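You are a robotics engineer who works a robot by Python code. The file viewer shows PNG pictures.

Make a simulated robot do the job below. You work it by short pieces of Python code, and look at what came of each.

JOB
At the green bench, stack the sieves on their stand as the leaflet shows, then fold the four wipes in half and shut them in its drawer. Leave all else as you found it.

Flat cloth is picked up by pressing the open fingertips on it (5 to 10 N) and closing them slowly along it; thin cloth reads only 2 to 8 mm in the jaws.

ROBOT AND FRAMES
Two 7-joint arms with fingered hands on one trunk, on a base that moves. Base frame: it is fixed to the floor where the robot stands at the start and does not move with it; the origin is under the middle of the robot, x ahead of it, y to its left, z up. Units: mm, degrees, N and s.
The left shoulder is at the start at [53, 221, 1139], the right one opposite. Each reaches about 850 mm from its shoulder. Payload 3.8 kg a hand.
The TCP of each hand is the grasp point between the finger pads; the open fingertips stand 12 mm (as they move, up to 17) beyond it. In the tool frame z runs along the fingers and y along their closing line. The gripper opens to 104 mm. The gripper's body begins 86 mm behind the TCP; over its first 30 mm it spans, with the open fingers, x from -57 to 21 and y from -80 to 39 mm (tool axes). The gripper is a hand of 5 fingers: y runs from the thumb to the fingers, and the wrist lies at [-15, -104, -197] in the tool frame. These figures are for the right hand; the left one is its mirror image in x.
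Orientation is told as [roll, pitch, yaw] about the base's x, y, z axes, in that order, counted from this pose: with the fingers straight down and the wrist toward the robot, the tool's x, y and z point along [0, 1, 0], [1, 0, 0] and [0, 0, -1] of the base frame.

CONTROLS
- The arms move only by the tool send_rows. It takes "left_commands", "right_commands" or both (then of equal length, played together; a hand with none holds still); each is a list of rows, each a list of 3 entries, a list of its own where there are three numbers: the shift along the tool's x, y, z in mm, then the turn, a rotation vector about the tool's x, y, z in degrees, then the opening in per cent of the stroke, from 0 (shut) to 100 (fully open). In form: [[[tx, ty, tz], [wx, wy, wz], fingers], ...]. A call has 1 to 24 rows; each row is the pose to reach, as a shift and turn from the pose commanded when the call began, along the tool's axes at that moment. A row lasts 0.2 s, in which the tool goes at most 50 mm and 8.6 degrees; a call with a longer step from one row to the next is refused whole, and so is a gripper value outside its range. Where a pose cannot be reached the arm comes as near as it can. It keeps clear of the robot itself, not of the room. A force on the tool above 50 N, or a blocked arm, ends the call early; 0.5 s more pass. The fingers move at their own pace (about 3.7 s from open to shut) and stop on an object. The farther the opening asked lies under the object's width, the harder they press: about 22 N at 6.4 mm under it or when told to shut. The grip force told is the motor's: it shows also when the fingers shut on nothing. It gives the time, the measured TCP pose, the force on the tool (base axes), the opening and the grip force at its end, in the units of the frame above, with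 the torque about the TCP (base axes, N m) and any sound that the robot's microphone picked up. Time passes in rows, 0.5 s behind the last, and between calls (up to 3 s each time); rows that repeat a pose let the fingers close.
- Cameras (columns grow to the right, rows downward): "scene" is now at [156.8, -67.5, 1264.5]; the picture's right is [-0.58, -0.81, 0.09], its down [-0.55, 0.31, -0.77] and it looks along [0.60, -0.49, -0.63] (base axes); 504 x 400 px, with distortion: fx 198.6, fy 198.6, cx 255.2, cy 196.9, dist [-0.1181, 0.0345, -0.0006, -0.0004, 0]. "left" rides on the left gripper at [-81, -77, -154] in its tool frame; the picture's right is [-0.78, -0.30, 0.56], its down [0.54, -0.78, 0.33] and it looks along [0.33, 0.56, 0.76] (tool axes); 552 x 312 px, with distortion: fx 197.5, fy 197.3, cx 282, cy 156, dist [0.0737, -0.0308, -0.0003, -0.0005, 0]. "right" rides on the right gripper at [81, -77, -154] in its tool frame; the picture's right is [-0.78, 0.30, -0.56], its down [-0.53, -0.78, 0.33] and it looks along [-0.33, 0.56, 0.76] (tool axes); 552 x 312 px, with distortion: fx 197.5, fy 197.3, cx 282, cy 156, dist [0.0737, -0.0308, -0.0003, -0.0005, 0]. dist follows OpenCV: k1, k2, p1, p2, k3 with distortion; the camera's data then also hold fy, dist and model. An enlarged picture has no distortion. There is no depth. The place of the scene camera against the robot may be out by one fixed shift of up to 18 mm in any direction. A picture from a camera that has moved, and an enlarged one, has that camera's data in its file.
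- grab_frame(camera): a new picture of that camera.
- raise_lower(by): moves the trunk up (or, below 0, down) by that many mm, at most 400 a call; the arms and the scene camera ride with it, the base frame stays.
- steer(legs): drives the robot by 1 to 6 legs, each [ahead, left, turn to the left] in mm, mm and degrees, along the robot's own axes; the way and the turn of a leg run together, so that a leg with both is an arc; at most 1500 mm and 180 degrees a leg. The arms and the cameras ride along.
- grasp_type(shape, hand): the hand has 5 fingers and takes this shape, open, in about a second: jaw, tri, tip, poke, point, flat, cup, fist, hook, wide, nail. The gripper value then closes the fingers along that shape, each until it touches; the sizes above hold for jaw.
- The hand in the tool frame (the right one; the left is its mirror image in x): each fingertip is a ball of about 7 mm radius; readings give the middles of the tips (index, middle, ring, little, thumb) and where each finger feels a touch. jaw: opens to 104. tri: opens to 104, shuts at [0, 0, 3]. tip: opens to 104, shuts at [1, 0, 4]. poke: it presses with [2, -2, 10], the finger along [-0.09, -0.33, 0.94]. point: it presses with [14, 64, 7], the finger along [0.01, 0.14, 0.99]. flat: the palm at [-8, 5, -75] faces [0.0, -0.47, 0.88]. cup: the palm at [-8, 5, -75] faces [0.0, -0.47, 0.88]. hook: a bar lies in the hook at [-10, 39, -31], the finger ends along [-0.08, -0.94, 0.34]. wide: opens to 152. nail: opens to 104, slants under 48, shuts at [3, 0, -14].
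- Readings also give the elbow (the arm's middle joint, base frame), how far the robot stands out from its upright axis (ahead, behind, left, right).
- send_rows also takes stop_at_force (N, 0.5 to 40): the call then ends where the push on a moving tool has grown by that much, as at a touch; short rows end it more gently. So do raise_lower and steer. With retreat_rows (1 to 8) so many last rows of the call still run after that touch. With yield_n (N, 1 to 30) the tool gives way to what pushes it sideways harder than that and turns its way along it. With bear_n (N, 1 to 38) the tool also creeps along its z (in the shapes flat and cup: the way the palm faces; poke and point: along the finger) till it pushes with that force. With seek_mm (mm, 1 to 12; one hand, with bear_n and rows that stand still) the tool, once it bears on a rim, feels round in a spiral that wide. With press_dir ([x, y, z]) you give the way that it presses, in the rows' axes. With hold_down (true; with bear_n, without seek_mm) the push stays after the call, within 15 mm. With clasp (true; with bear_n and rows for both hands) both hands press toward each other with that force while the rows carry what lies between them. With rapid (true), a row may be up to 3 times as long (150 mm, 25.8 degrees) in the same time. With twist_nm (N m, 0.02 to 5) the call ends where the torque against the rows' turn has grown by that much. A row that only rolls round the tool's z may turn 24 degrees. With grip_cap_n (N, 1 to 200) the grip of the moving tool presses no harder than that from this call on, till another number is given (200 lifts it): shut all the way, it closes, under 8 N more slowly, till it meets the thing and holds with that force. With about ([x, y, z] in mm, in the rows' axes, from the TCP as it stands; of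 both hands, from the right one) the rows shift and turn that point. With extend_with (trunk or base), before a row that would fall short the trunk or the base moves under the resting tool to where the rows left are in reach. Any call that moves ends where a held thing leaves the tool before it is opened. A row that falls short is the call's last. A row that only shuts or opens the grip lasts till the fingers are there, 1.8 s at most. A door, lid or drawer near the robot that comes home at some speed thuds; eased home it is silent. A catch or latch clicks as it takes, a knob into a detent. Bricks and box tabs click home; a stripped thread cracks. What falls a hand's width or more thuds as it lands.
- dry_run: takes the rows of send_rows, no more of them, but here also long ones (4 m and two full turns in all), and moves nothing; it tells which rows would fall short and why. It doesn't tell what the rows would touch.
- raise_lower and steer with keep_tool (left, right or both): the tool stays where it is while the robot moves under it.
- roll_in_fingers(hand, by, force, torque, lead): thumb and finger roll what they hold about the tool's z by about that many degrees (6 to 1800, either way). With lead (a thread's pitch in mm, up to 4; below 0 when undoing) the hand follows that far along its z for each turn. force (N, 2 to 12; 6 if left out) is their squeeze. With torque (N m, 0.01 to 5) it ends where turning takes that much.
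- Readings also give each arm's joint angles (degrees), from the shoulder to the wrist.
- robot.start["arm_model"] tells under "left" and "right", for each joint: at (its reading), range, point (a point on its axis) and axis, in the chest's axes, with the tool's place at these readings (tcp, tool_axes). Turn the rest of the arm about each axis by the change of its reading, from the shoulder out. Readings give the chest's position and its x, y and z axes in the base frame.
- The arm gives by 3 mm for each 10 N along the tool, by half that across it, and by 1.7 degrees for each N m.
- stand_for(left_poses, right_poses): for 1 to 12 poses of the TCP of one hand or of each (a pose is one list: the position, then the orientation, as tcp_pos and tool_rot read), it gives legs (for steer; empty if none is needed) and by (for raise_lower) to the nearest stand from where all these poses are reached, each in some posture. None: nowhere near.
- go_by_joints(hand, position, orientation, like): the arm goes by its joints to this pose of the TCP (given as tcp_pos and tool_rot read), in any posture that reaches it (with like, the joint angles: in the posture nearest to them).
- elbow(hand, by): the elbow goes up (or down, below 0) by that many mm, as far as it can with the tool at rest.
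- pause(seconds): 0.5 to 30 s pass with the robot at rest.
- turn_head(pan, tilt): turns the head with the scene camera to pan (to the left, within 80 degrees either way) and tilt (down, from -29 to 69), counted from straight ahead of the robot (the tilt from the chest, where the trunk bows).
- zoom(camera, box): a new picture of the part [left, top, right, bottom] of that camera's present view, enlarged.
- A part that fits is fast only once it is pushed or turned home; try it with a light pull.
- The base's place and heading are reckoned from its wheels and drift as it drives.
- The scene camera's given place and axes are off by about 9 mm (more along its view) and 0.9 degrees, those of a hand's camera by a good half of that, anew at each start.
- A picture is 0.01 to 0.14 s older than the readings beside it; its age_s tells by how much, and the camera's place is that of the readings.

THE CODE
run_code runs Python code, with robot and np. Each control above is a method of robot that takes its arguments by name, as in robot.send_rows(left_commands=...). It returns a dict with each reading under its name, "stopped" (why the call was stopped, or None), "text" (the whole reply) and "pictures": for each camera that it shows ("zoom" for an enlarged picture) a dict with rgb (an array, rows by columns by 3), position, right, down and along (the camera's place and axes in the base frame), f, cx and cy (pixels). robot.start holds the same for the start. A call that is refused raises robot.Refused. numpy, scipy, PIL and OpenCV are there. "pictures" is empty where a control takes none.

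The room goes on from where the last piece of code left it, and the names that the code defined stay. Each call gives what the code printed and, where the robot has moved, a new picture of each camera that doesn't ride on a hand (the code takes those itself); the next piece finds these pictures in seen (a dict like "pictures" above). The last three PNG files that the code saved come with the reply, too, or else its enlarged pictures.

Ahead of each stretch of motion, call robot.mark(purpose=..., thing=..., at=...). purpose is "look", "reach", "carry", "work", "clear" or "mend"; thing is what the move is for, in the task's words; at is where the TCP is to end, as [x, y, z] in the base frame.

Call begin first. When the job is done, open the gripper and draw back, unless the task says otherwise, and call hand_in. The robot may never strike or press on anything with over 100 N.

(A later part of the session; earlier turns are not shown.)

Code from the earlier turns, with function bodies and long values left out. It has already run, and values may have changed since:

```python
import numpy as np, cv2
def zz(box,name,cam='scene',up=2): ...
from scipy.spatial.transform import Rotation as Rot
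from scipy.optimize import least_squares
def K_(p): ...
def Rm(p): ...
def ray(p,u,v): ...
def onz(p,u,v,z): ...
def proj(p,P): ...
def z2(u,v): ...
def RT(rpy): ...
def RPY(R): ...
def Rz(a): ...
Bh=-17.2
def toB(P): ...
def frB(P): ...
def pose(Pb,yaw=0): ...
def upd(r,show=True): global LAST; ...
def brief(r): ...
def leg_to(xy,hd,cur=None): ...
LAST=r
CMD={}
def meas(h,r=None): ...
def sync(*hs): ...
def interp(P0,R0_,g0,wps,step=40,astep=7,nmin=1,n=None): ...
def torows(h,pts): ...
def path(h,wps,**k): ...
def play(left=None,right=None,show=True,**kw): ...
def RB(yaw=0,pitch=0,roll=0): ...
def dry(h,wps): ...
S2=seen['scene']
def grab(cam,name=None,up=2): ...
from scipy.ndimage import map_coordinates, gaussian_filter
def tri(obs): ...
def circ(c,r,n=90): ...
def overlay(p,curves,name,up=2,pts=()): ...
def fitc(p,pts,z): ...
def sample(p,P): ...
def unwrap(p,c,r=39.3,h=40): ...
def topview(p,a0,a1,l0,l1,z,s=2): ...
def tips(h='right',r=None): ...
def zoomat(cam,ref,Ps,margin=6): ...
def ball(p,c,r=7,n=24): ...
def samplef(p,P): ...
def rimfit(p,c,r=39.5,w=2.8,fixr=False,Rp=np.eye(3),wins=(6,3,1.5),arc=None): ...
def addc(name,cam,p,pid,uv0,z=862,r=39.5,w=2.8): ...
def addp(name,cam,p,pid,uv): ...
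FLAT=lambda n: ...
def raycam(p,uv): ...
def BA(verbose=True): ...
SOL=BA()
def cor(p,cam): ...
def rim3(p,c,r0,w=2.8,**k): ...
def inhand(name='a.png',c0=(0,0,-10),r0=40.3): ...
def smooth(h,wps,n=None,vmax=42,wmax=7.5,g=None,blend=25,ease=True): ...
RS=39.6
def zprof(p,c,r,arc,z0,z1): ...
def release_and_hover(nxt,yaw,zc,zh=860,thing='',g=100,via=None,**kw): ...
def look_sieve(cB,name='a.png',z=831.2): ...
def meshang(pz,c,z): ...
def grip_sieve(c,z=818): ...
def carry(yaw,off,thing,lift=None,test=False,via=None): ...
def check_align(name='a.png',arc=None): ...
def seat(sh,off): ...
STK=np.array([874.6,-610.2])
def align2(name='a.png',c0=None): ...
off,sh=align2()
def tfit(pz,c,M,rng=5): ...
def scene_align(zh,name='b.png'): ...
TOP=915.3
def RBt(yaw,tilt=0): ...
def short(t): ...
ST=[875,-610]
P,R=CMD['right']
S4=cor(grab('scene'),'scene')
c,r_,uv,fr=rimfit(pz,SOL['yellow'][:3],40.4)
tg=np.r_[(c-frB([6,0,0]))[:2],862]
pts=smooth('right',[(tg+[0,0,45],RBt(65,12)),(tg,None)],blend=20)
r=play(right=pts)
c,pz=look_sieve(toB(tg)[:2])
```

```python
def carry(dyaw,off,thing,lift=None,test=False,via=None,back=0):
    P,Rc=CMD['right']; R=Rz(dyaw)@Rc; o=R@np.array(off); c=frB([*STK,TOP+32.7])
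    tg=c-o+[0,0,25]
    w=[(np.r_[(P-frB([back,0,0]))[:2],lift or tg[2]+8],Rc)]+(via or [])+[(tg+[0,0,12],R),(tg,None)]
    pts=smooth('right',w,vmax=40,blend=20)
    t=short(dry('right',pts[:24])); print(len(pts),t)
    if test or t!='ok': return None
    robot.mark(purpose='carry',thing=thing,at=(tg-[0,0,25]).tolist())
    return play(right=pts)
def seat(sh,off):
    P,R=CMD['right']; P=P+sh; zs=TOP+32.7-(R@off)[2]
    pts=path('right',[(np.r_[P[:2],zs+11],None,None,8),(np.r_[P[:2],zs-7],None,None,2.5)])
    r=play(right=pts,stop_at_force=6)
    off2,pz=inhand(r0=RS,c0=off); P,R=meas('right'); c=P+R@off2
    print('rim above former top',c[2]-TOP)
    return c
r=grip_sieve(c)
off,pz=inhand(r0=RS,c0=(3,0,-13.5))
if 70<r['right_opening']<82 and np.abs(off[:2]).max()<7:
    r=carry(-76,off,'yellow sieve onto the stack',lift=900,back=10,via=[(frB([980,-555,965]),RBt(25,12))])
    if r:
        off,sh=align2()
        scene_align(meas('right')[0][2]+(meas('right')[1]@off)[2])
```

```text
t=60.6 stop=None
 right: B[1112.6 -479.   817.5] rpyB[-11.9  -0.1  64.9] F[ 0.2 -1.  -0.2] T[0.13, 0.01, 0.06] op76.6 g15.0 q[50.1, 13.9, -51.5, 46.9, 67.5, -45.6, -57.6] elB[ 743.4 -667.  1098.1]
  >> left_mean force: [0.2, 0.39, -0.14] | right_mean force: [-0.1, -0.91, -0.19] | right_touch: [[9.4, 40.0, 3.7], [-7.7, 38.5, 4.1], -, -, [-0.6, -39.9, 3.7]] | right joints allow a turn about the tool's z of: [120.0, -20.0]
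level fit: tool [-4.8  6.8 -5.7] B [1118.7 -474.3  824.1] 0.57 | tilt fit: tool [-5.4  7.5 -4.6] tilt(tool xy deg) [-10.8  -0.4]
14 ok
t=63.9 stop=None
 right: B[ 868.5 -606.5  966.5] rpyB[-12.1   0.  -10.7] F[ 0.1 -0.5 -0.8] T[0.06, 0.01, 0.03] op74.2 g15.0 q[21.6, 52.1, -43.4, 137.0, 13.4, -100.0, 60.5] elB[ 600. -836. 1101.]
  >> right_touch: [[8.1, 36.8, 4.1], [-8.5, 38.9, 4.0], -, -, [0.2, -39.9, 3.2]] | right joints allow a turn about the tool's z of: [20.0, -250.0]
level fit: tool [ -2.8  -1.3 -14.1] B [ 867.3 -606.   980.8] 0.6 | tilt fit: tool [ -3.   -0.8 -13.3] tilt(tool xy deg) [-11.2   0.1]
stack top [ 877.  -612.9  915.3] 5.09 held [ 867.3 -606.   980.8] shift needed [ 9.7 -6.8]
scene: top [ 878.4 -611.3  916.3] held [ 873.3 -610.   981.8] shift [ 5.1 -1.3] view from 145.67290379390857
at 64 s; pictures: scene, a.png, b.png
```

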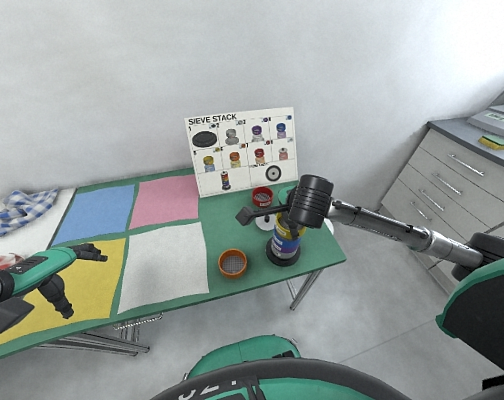

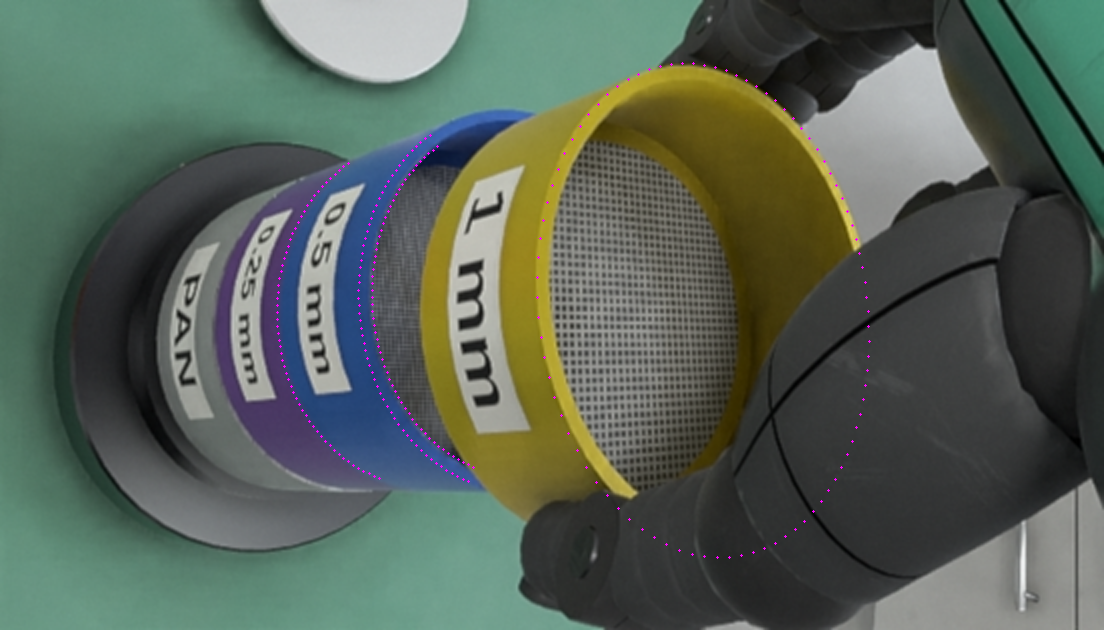

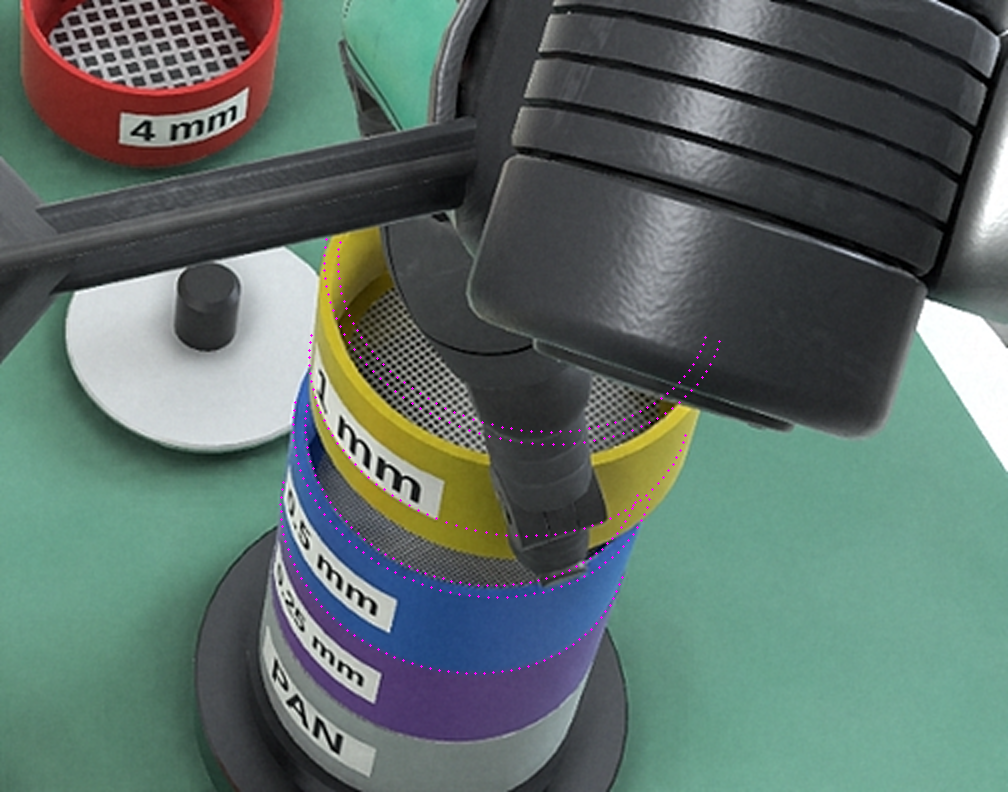

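```python
def inhand(name='a.png',c0=(1,0,-13.5),r0=39.6):
    p=cor(grab('right'),'right'); P,R=meas('right'); c=P+R@np.array(c0,float)
    pz=cor(zoomat('right',p,circ(c,50)),'right')
    t=np.linspace(0,2*np.pi,90,endpoint=False); e=np.c_[np.cos(t),np.sin(t),0*t]
    c=tfit(pz,c,np.vstack([e*r0,e*(r0-2.8)]),rng=6)
    c,fr,uv=rim3(pz,c,r0,wins=(1.5,1.2))
    W=np.array([ray(pz,*x) for x in uv]); o=pz['position']
    def f(x):
        n=np.array([x[3],x[4],1.]); n/=np.linalg.norm(n); X=o+W*(((x[:3]-o)@n)/(W@n))[:,None]; return np.linalg.norm(X-x[:3],axis=1)-r0
    s=least_squares(f,[*c,0,0],loss='cauchy',f_scale=0.2)
    print('level fit: tool',R.T@(c-P),'B',toB(c),round(fr,2),'| tilt fit: tool',R.T@(s.x[:3]-P),'tilt(B deg)',np.degrees(toB([s.x[3],s.x[4],0])[:2]))
    overlay(pz,[circ(c,r0)],name); return R.T@(c-P),pz
P=CMD['right'][0]+frB([9.3,-6,-14])
r=play(right=smooth('right',[(P,None)],n=3,blend=1))
off,sh=align2()
scene_align(meas('right')[0][2]-(meas('right')[1]@off)[2]*-1)
```

```text
t=65.0 stop=None
 right: B[ 877.5 -611.6  952.5] rpyB[-12.2   0.1 -10.6] F[-0.2 -0.4 -1.2] T[0.03, -0.07, 0.03] op74.2 g15.0 q[21.8, 52.9, -44.6, 134.2, 13.2, -96.7, 60.8] elB[ 599.2 -837.3 1104.1]
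  >> right_touch: [[8.2, 38.6, 4.5], [-10.2, 38.5, 3.9], -, -, [-0.2, -40.0, 3.1]] | right joints allow a turn about the tool's z of: [20.0, -250.0]
level fit: tool [ -3.2   0.1 -12.3] B [ 877.5 -612.2  965.2] 0.68 | tilt fit: tool [ -4.2   1.5 -10.2] tilt(B deg) [0.1 1.3]
stack top [ 876.8 -612.9  915.3] 5.86 held [ 877.5 -612.2  965.2] shift needed [-0.8 -0.8]
scene: top [ 878.4 -611.3  916.3] held [ 878.5 -612.3  966.2] shift [-0.1  1. ] view from 145.66473914856772
at 65 s; pictures: scene, a.png, b.png
```

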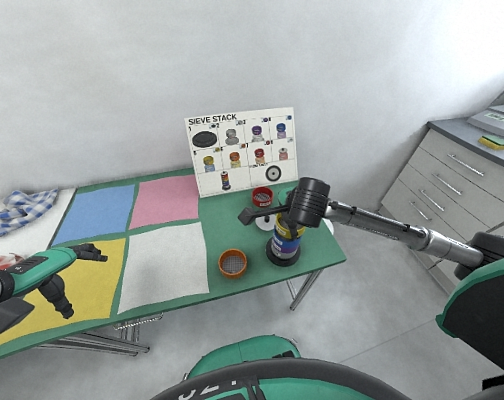

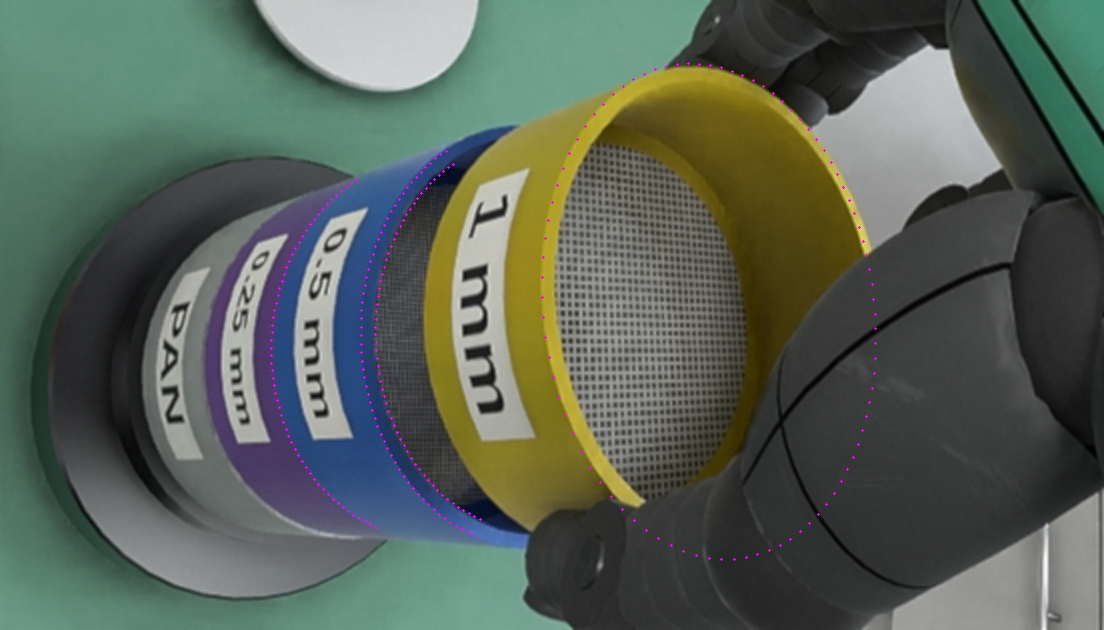

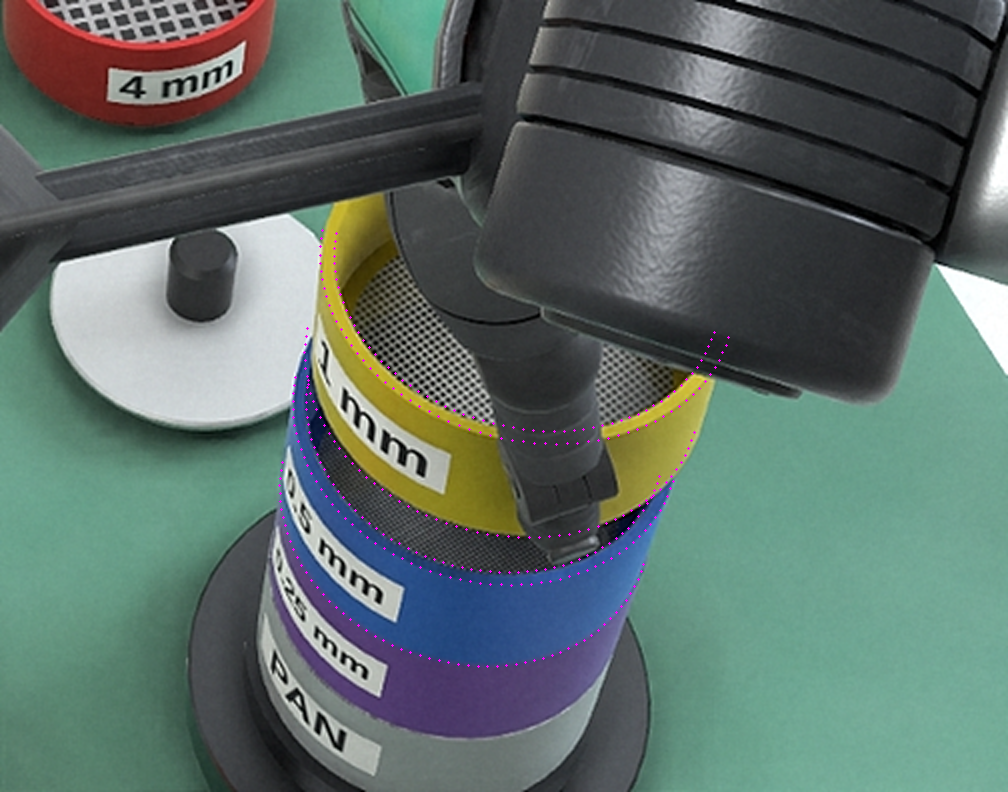

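```python
c=seat(frB([-0.3,0.2,0]),off)
sg=zz([240,170,340,280],'b.png')
```

```text
t=66.9 stop=stopped in row 7 (right hand): the force on the tool changed by as much as was asked; the commanded pose now lies on the row's line, as far along as the tool got
 right: B[ 877.2 -610.7  939.5] rpyB[-12.3   0.  -11.1] F[0.2 0.2 1.1] T[-0.04, -0.02, 0.0] op74.9 g15.0 q[20.8, 52.2, -45.7, 132.8, 11.2, -95.6, 61.6] elB[ 596.5 -834.8 1099. ]
  >> right_touch: [[7.6, 38.8, 3.9], [-7.9, 39.3, 3.5], -, -, [-0.7, -39.5, 2.5]] | right joints allow a turn about the tool's z of: [30.0, -250.0] | stopped in row 7 (right hand): the force on the tool changed by as much as was asked; the commanded pose now lies on the row's line, as far along as the tool got
level fit: tool [ -3.9   1.8 -13.7] B [ 878.8 -611.9  953.7] 0.51 | tilt fit: tool [ -4.    2.  -13.2] tilt(B deg) [-0.2  0. ]
rim above former top 38.41975803330365
at 67 s; pictures: scene, a.png, b.png
```

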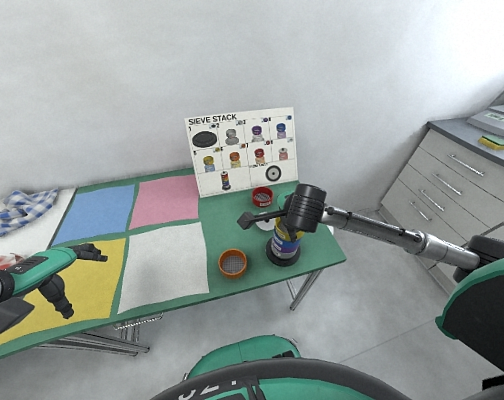

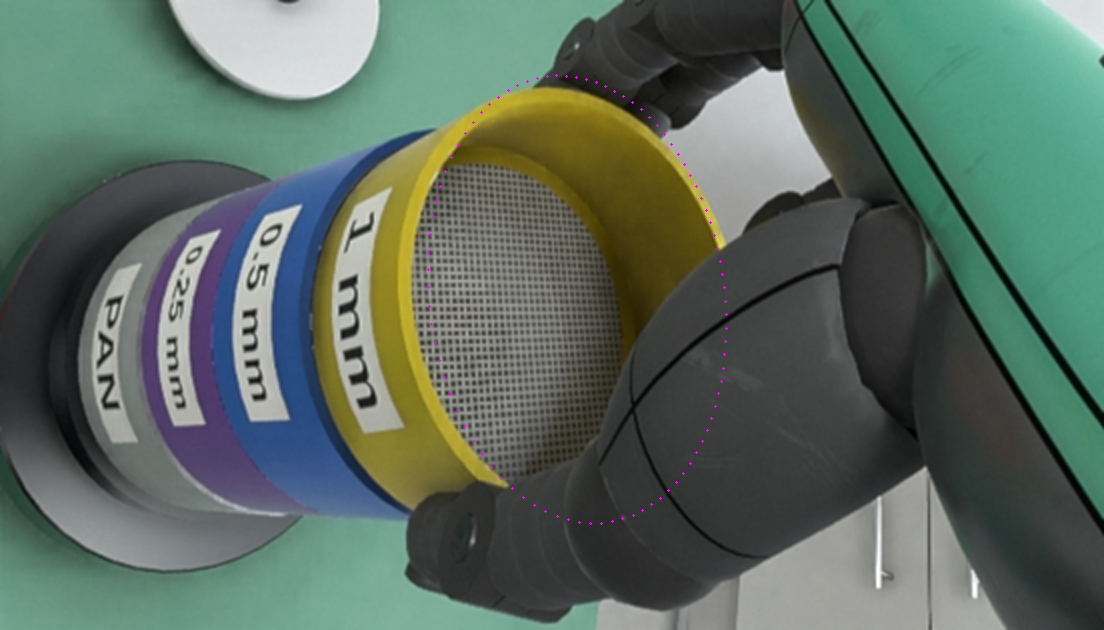

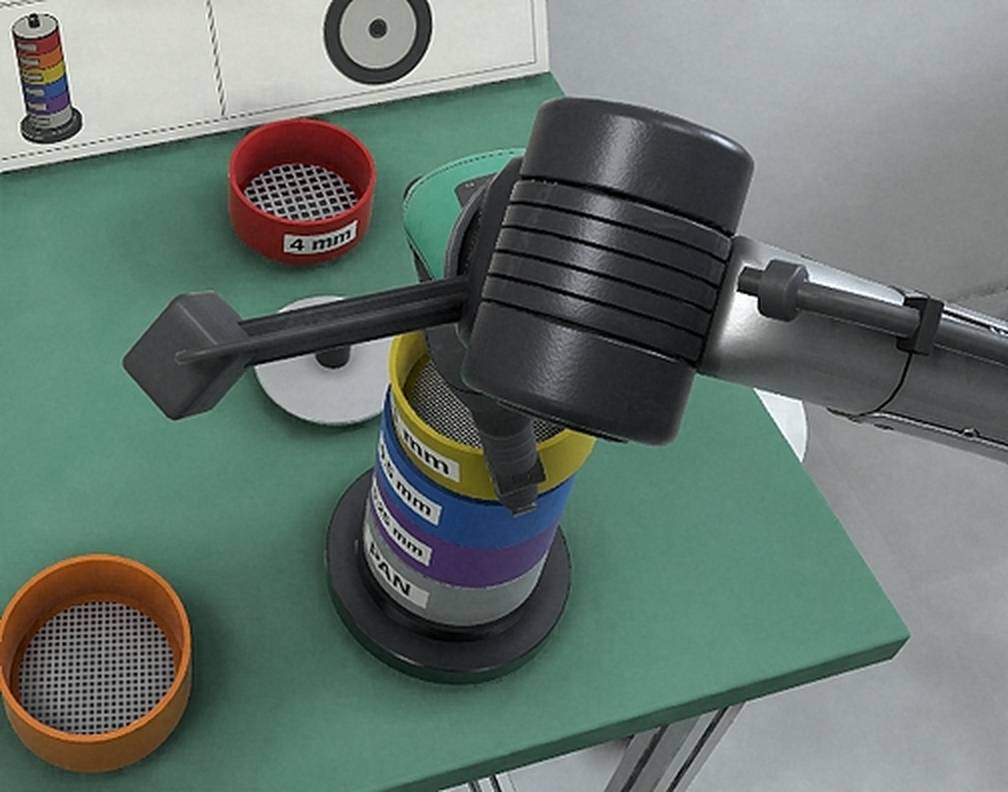

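```python
from scipy.optimize import minimize
def gmag(p,s=1,cap=8):
    im=p['rgb'].astype(np.float32); return np.minimum(np.sqrt(sum(gaussian_filter(im[...,i],s,order=o)**2 for i in range(3) for o in ((0,1),(1,0)))),cap)
def posefit(pz,c0,r=RS,seed=0):
    d=toB(pz['position']-c0); a=np.degrees(np.arctan2(d[1],d[0]))
    t=np.radians(np.linspace(a-60,a+60,40)+Bh); e=np.c_[np.cos(t),np.sin(t),0*t]
    t=np.radians(np.linspace(a-185,a+50,70)+Bh); e2=np.c_[np.cos(t),np.sin(t),0*t]
    M=np.vstack([e2*r,e2*(r-2.8),e*r-[0,0,32.7]]); rng=np.random.default_rng(seed)
    Gs=[gmag(pz,s,c) for s,c in ((4,3),(2,5),(1,8))]
    def X(x): return c0+x[:3]+M@Rot.from_rotvec(np.radians([x[3],x[4],0])).as_matrix().T
    def f(x,G):
        uv=proj(pz,X(x)); return -map_coordinates(G,[uv[:,1],uv[:,0]],order=1).mean()
    res=[]
    for i in range(12):
        x=rng.normal(size=5)*[2,2,1,4,4]
        for G in Gs: s=minimize(f,x,args=(G,),method='Nelder-Mead',options=dict(initial_simplex=x+np.vstack([np.zeros(5),np.eye(5)]),xatol=0.02,fatol=1e-3)); x=s.x
        res.append((s.fun,x))
    res.sort(key=lambda z:z[0]); x=res[0][1]; n=Rot.from_rotvec(np.radians([x[3],x[4],0])).as_matrix()[:,2]
    print('score',round(res[0][0],2),'rim',toB(c0+x[:3]),'lean toward (deg, B)',np.degrees(toB(n)[:2]),'foot centre',toB(c0+x[:3]-40.5*n))
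    return X(x),c0+x[:3],n
p=cor(grab('right'),'right'); c0=frB([877,-611,952])
pz=cor(zoomat('right',p,np.vstack([circ(c0,46),circ(c0-[0,0,66],44)])),'right')
X,cy,n=posefit(pz,c0)
ct=frB([876.8,-612.9,915.3])
overlay(pz,[X,circ(ct,RS)],'a.png')
S=cor(grab('scene'),'scene'); ps=cor(zoomat('scene',S,np.vstack([circ(c0,46),circ(c0-[0,0,66],44)]),3),'scene'); overlay(ps,[],'b.png')
```

```text
score -7.55 rim [ 878.2 -612.5  950.8] lean toward (deg, B) [1.4 9.5] foot centre [ 877.2 -619.2  910.9]
at 67 s; pictures: a.png, b.png
```

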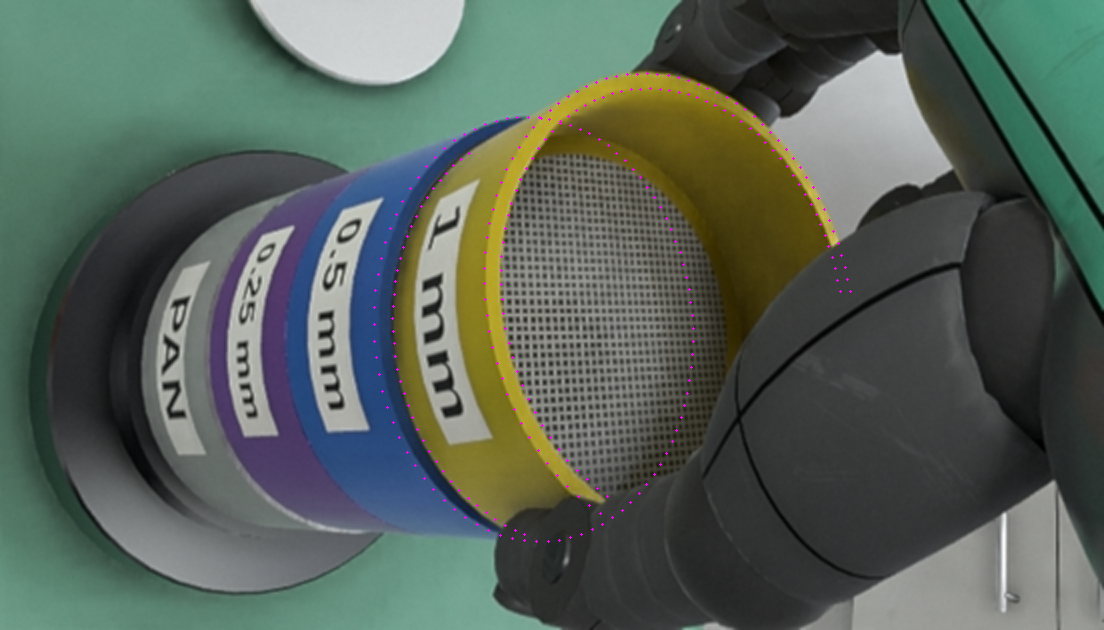

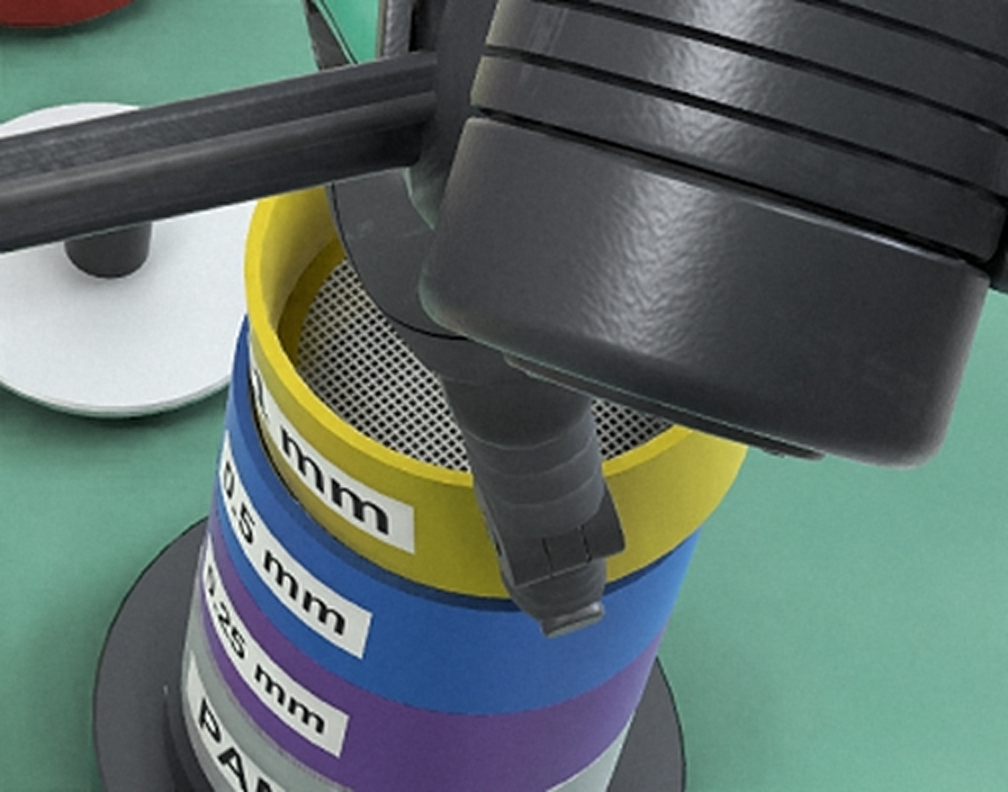

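```python
P,R=CMD['right']; Pm,Rmm=meas('right'); offy=Rmm.T@(cy-Pm)
ax=np.cross(n,[0,0,1]); E=Rot.from_rotvec(ax/np.linalg.norm(ax)*np.arcsin(np.linalg.norm(ax))).as_matrix()
R1=E@R; tgt=frB([877.0,-610.8,959.5]); P1=tgt-R1@offy
print(offy,toB(P1-P))
Rh=Rot.from_rotvec(Rot.from_matrix(E).as_rotvec()*0.4).as_matrix()@R
robot.mark(purpose='mend',thing='level the yellow sieve that caught on the rim',at=P1.tolist())
r=play(right=[(P+[0,0,3],R,60),(P+[0,0,7]+(P1-P)*[.2,.2,0],Rh,60),(P*0.3+P1*0.7+[0,0,3],R1,60),(P1,R1,60)])
p=cor(grab('right'),'right')
pz=cor(zoomat('right',p,np.vstack([circ(tgt,46),circ(tgt-[0,0,110],44)])),'right')
X,cy,n=posefit(pz,tgt)
def stackfit(pz,c0,levels=3,r=RS):
    d=toB(pz['position']-c0); a=np.degrees(np.arctan2(d[1],d[0]))
    t=np.radians(np.linspace(a-62,a+62,50)+Bh); e=np.c_[np.cos(t),np.sin(t),0*t]
    M=np.vstack([e*(r-2.8)]+[e*r-[0,0,32.7*i] for i in range(levels)])
    Gs=[gmag(pz,s,c) for s,c in ((2,5),(1,8))]; res=[]; rng=np.random.default_rng(0)
    def f(x,G):
        uv=proj(pz,c0+x+M); return -map_coordinates(G,[uv[:,1],uv[:,0]],order=1).mean()
    for i in range(10):
        x=rng.normal(size=3)*1.5
        for G in Gs: s=minimize(f,x,args=(G,),method='Nelder-Mead',options=dict(initial_simplex=x+np.vstack([np.zeros(3),np.eye(3)]),xatol=0.02,fatol=1e-3)); x=s.x
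        res.append((s.fun,x))
    res.sort(key=lambda z:z[0]); print('stack free fit',round(res[0][0],2),toB(c0+res[0][1])); return c0+res[0][1]+M,c0+res[0][1]
X2,cs_=stackfit(pz,ct)
overlay(pz,[X,X2],'a.png')
scene_align(cy[2])
```

```text
[ -3.9   1.3 -10.7] [-0.9  3.5  9.1]
t=67.8 stop=None
 right: B[ 876.6 -608.6  947.9] rpyB[ -2.2   0.5 -11.1] F[-0.1 -0.3 -1. ] T[0.04, -0.04, 0.02] op74.9 g14.9 q[15.3, 58.5, -37.9, 135.8, 19.2, -85.2, 66.2] elB[ 575.  -856.4 1118.9]
  >> right_touch: [[6.2, 38.4, 3.7], [-7.6, 39.1, 4.4], -, -, [0.1, -39.8, 3.0]] | right joints allow a turn about the tool's z of: [40.0, -240.0]
score -7.44 rim [ 877.6 -612.7  958.2] lean toward (deg, B) [-1.  -4.3] foot centre [ 878.3 -609.7  917.8]
stack free fit -7.44 [ 877.4 -613.7  916.1]
scene: top [ 878.9 -612.7  916.3] held [ 878.1 -613.   959.2] shift [0.7 0.2] view from 145.76303126995774
at 68 s; pictures: scene, a.png, b.png
```

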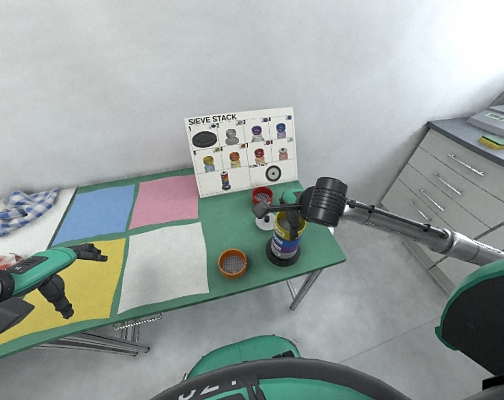

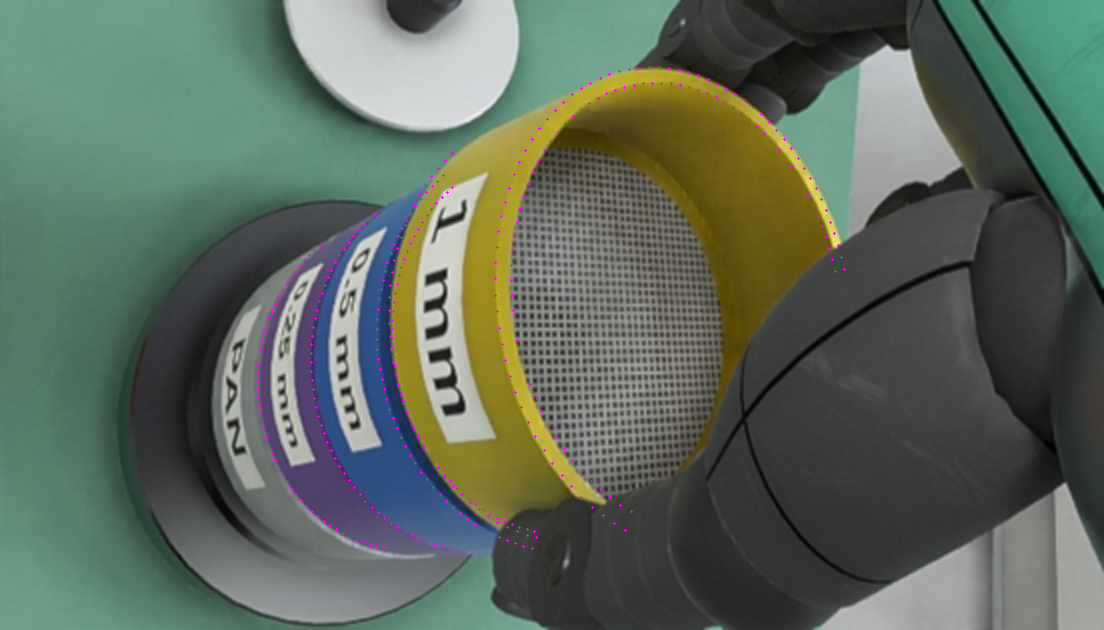

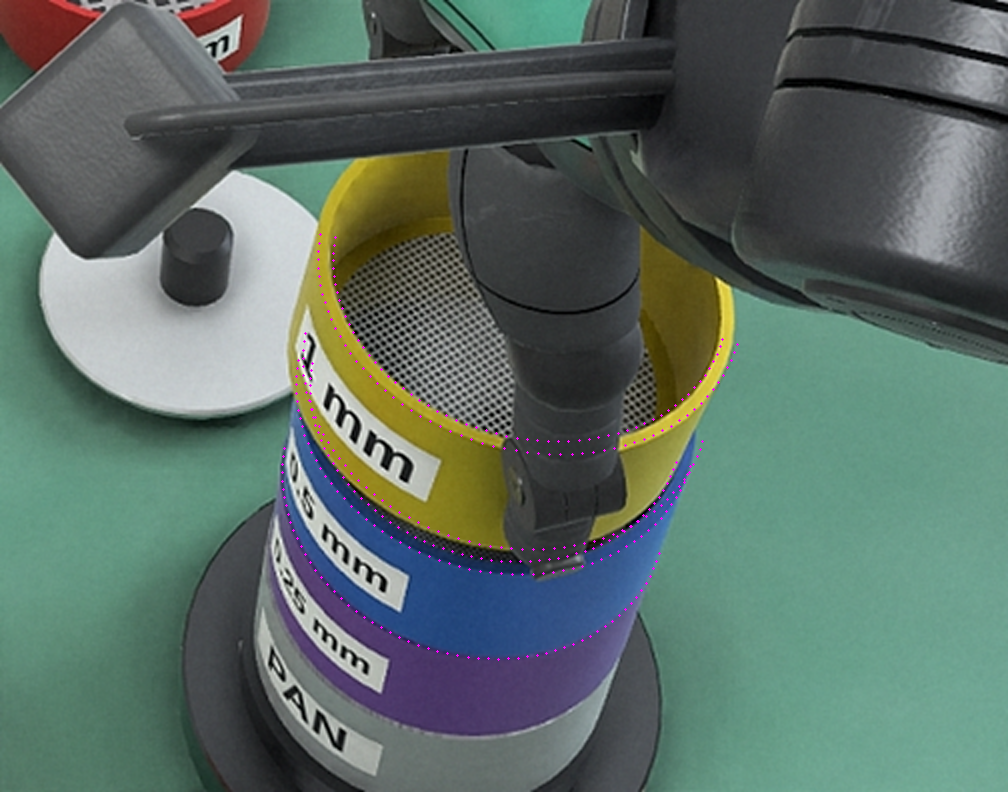

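```python
P,R=CMD['right']; Pm,Rmm=meas('right'); foot=cy-40.5*n; offf=R.T@(foot-P)
ax=np.cross(n,[0,0,1]); rv=ax/np.linalg.norm(ax)*np.arcsin(np.linalg.norm(ax))
def fp(B,s):
    R1=Rot.from_rotvec(rv*s).as_matrix()@R; return (frB(B)-R1@offf,R1,60)
pts=[fp([878,-610.5,916.8],0),fp([877.7,-612.4,916],0),fp([877.6,-612.6,914.8],0.4),fp([877.6,-612.6,913],0.8),fp([877.6,-612.6,911],1)]+[fp([877.6,-612.6,z],1) for z in (909,907,905,903)]
robot.mark(purpose='carry',thing='yellow sieve onto the stack',at=pts[-2][0].tolist())
r=play(right=pts,stop_at_force=4)
p=cor(grab('right'),'right'); tgt=frB([877,-612,949])
pz=cor(zoomat('right',p,np.vstack([circ(tgt,46),circ(tgt-[0,0,110],44)])),'right')
X,cy,n=posefit(pz,tgt); overlay(pz,[X],'a.png')
sg=zz([250,190,320,270],'b.png')
```

```text
t=70.4 stop=stopped in row 9 (right hand): the force on the tool changed by as much as was asked; the commanded pose now lies on the row's line, as far along as the tool got
 right: B[ 876.8 -608.   935.7] rpyB[ -6.5   0.6 -11.1] F[ 0.2 -0.7  0.6] T[0.05, -0.03, 0.03] op74.9 g14.7 q[17.1, 55.1, -41.7, 133.7, 14.8, -89.2, 64.1] elB[ 582.9 -845.3 1106. ]
  >> right_touch: [[6.8, 37.6, 3.6], [-8.4, 39.5, 3.6], -, -, [-0.2, -40.6, 2.9]] | right joints allow a turn about the tool's z of: [30.0, -250.0] | stopped in row 9 (right hand): the force on the tool changed by as much as was asked; the commanded pose now lies on the row's line, as far along as the tool got
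score -7.55 rim [ 877.7 -611.7  946.5] lean toward (deg, B) [-0.2  0.3] foot centre [ 877.8 -611.9  906. ]
at 70 s; pictures: scene, a.png, b.png
```

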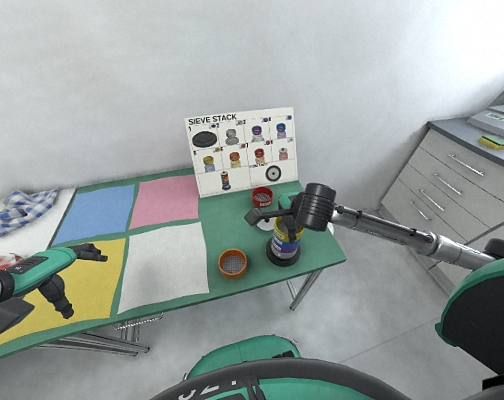

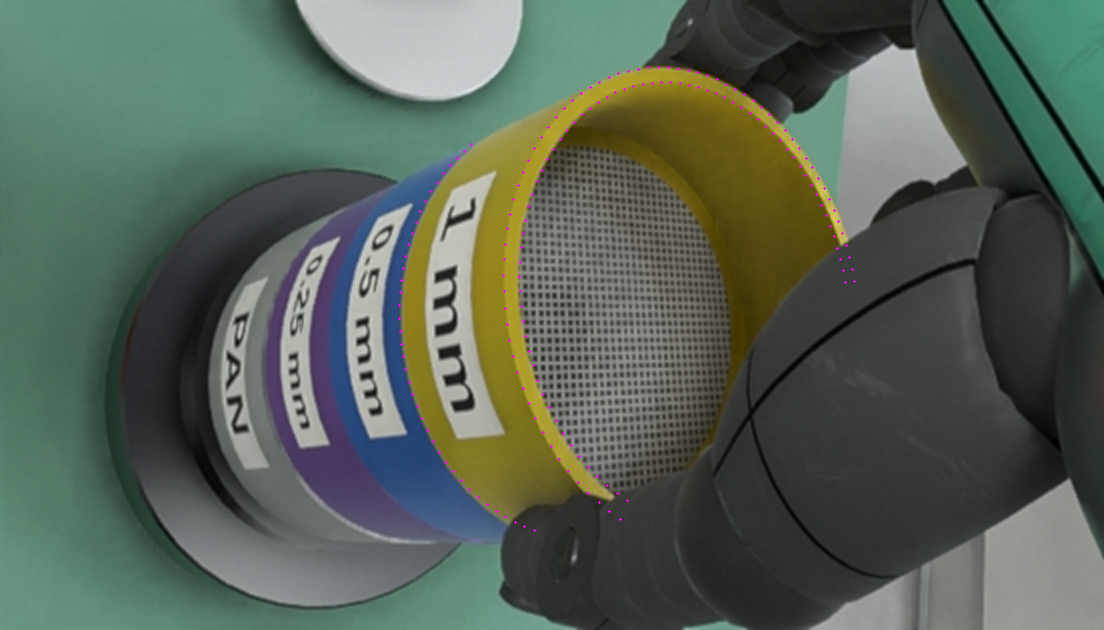

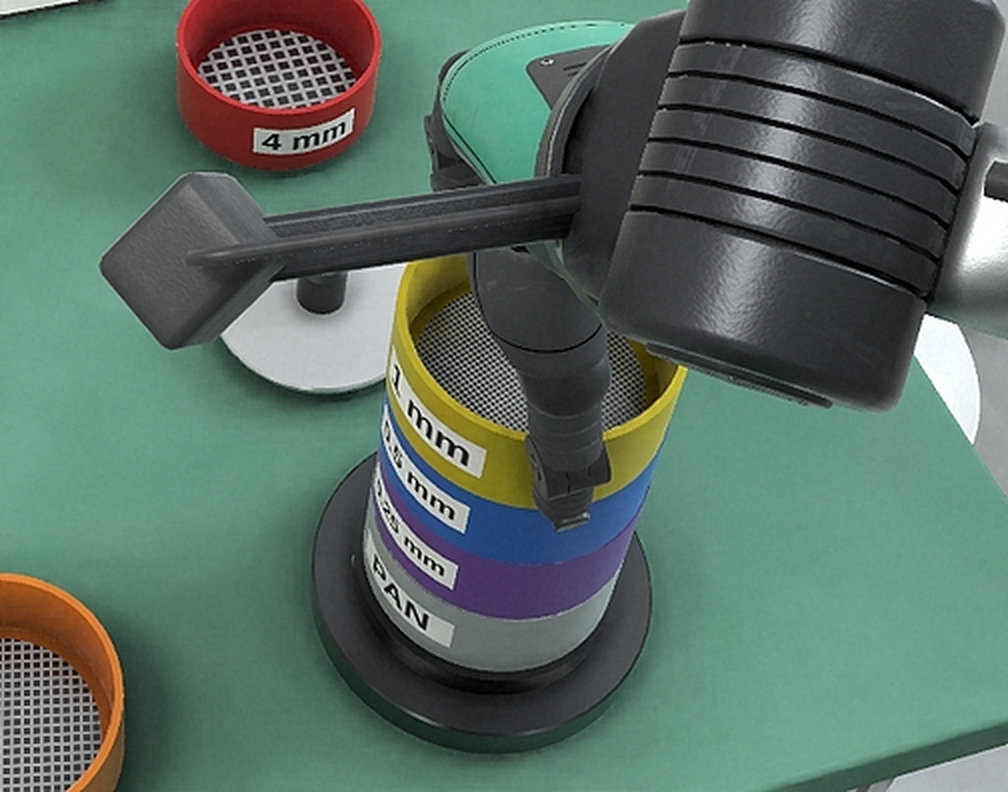

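```python
TOP=946.7
P,R=CMD['right']
robot.mark(purpose='clear',thing='let go of the yellow sieve',at=np.r_[P[:2],985].tolist())
play(right=[(P,R,88)],show=False)
tg=frB([866,-447,860])
robot.mark(purpose='reach',thing='orange sieve',at=np.r_[tg[:2],818].tolist())
pts=smooth('right',[(np.r_[P[:2],988],None,100),(np.r_[tg[:2],980],RB(-30)),(tg,None)],blend=20); print(short(dry('right',pts)))
r=play(right=pts)
c,pz=look_sieve([866,-447]); print(meshang(pz,c,800))
sg=zz([190,170,330,290],'b.png')
```

```text
ok
t=75.2 stop=None
 right: B[ 865.2 -448.   859.6] rpyB[ -0.2   0.  -29.8] F[ 0.   0.  -0.1] T[0.0, -0.01, 0.01] op99.0 g0.1 q[51.0, 28.3, -90.7, 112.8, 15.4, -101.7, 113.0] elB[ 719.4 -731.1 1100.2]
  >> right joints allow a turn about the tool's z of: [60.0, -100.0]
z fixed [ 867.9 -448.9  831.2] 40.84 0.86 r fixed [ 867.  -445.4  837. ] 0.86
[(77.3, np.float64(3.12), 322166), (77.3, np.float64(3.12), 306739), (32.3, np.float64(2.21), 168850), (32.3, np.float64(2.21), 161505)]
at 75 s; pictures: scene, a.png, b.png
```

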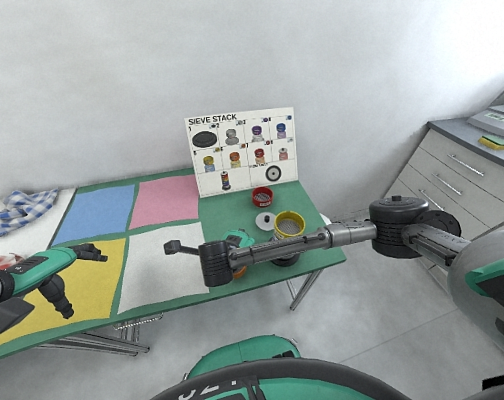

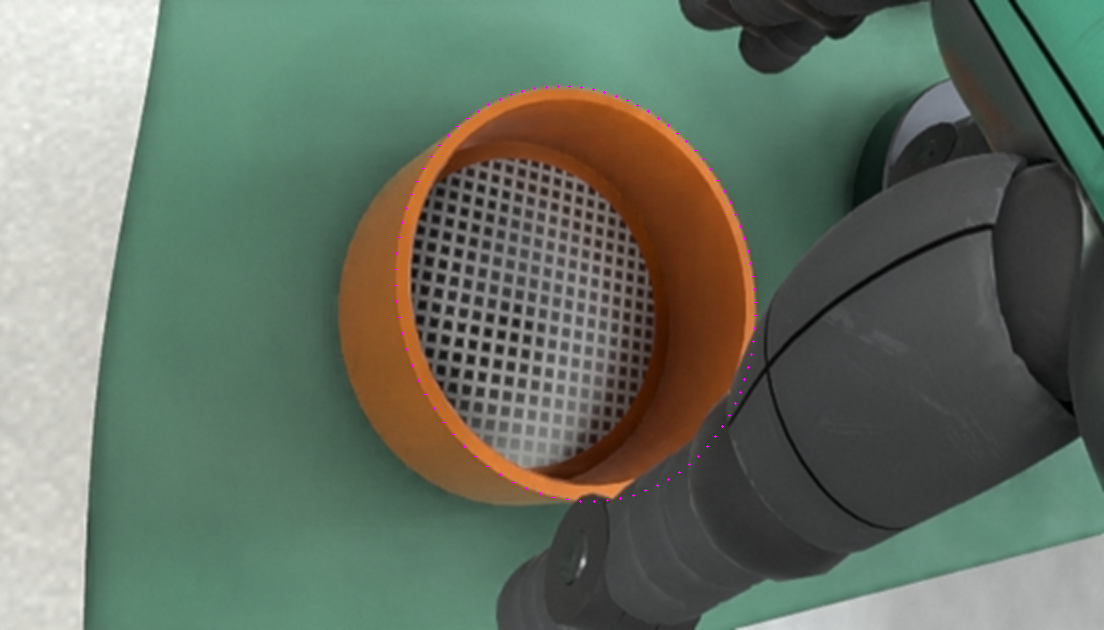

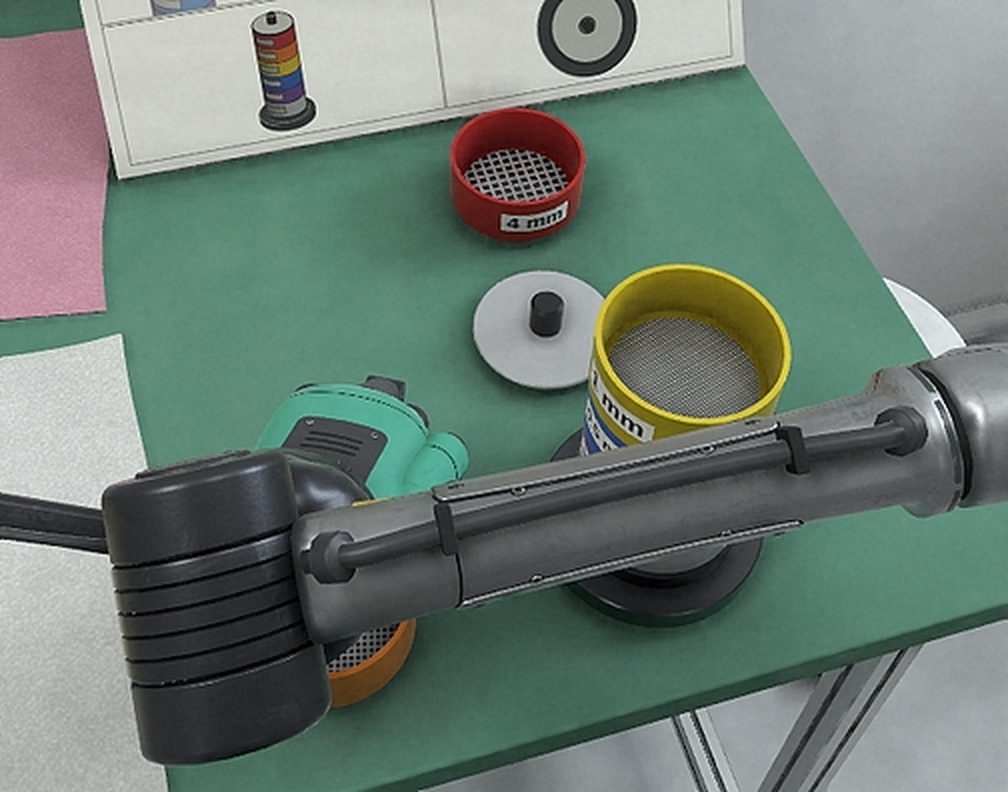

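```python
r=grip_sieve(frB([867.3,-446.2,835]),z=820)
off,pz=inhand(r0=RS,c0=(1,0,-14))
STK=np.array([876.0,-610.8])
def carry(dyaw,off,thing,lift=None,test=False,via=None,back=0,dy0=0,hov=18):
    P,Rc=CMD['right']; R=Rz(dyaw)@Rc; o=R@np.array(off); c=frB([*STK,TOP+32.2])
    tg=c-o+[0,0,hov]
    w=[(P+[0,0,25],Rc),(np.r_[(P-frB([back,0,0]))[:2],lift or tg[2]+14],Rz(dy0)@Rc)]+(via or [])+[(tg+[0,0,16],R),(tg,None)]
    pts=smooth('right',w,vmax=40,blend=18)
    t=short(dry('right',pts[:24])); print(len(pts),t)
    if test or t!='ok': return None
    robot.mark(purpose='carry',thing=thing,at=(tg-[0,0,hov]).tolist())
    return play(right=pts)
def align3(off):
    P,R=meas('right'); ch=P+R@off; ct=frB([*STK,TOP]); p=cor(grab('right'),'right')
    pz=cor(zoomat('right',p,np.vstack([circ(ch,46),circ(ct-[0,0,70],44)])),'right')
    X,cy,n=posefit(pz,ch); X2,cs_=stackfit(pz,ct); overlay(pz,[X,X2],'a.png')
    o=pz['position']; cs2=o+(cs_-o)*(TOP-o[2])/(cs_[2]-o[2])
    print('stack at TOP',toB(cs2),'shift (foot)',toB(cs2-(cy-40.5*n))[:2],'view from',np.degrees(np.arctan2(*toB(o-cs2)[1::-1])))
    scene_align(cy[2]); return cy,n,cs2
if 70<r['right_opening']<82 and np.abs(off[:2]).max()<6:
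    r=carry(118,off,'orange sieve onto the stack',dy0=60)
    if r: cy,n,cs2=align3(off)
```

```text
t=77.7 stop=None
 right: B[ 866.6 -448.1  820. ] rpyB[ -0.2   0.  -29.8] F[ 0.7 -0.4  0. ] T[0.05, 0.08, 0.01] op76.3 g15.4 q[49.1, 27.1, -93.4, 107.0, 12.9, -96.7, 114.6] elB[ 715.4 -724.8 1089.9]
  >> left_mean force: [0.44, 0.43, -0.09] | right_mean force: [0.43, -0.32, 0.03] | right_touch: [[7.2, 41.3, 5.2], [-6.7, 40.5, 4.4], -, -, [1.0, -37.8, 3.6]] | right joints allow a turn about the tool's z of: [70.0, -100.0]
level fit: tool [-1.2  8.5 -9.5] B [ 873.3 -453.4  829.5] 0.53 | tilt fit: tool [-1.2  8.5 -9.7] tilt(B deg) [0.6 0.1]
at 78 s; pictures: scene, a.png
```

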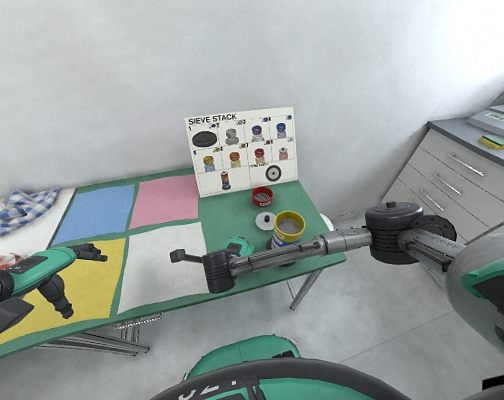

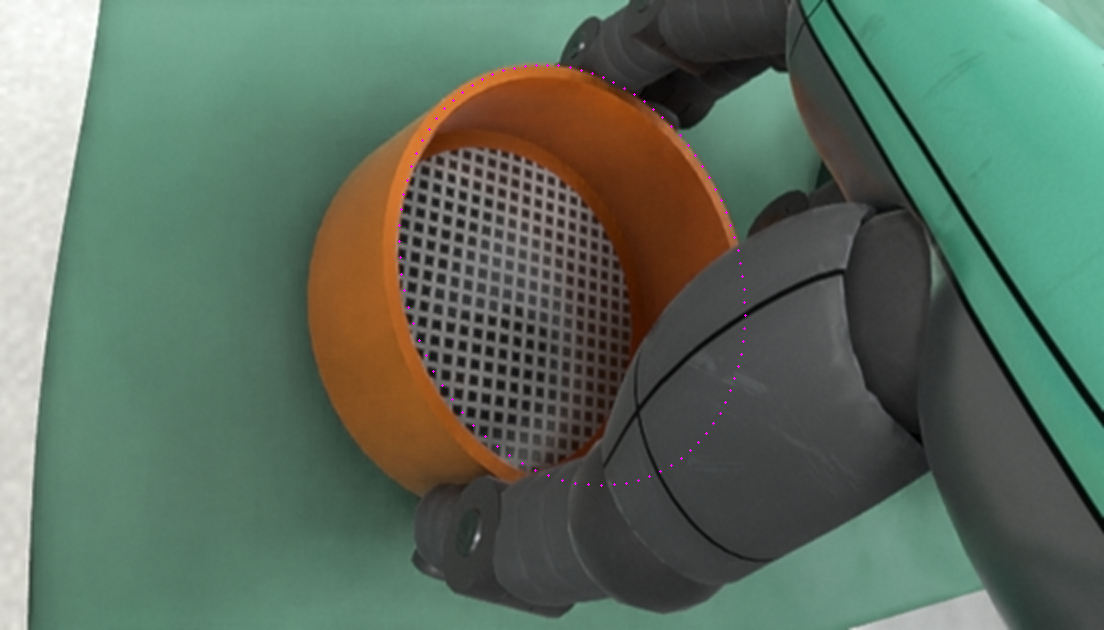

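```python
def held(name='a.png',c0=(1,1,-14)):
    P,R=meas('right'); ch=P+R@np.array(c0,float); p=cor(grab('right'),'right')
    pz=cor(zoomat('right',p,np.vstack([circ(ch,48),circ(ch-[0,0,35],46)])),'right')
    X,cy,n=posefit(pz,ch); overlay(pz,[X],name); print('tool',R.T@(cy-P)); return R.T@(cy-P),n
off,n=held('c.png')
if np.abs(off[:2]).max()<5:
    r=carry(118,off,'orange sieve onto the stack',dy0=60)
    if r: cy,n,cs2=align3(off)
```

```text
score -7.58 rim [ 871.5 -448.1  836. ] lean toward (deg, B) [ 3.  -1.4] foot centre [ 869.4 -447.1  795.6]
tool [  2.4   4.3 -16.1]
18 ok
t=81.7 stop=None
 right: B[ 878.7 -615.4  981.4] rpyB[-0.   0.1 88.2] F[-0.3 -0.1 -1. ] T[0.03, -0.04, -0.02] op76.3 g14.7 q[75.1, 74.1, -87.8, 111.1, 114.0, -58.2, -63.8] elB[ 616.9 -890.5 1248.1]
  >> right_touch: [[8.3, 41.1, 5.0], [-6.6, 40.9, 4.4], -, -, [0.9, -37.5, 2.6]] | right joints allow a turn about the tool's z of: [190.0, -140.0]
score -7.6 rim [ 876.3 -612.8  996.6] lean toward (deg, B) [-1.2 -0.1] foot centre [ 877.2 -612.8  956.2]
stack free fit -7.63 [ 876.9 -612.3  952.5]
stack at TOP [ 879.5 -609.8  946.7] shift (foot) [2.3 3. ] view from -136.01523167444654
scene: top [ 878.4 -610.8  947.7] held [ 876.4 -611.9  997.6] shift [2.  1.1] view from 145.7134103783657
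at 82 s; pictures: scene, c.png, a.png, b.png
```

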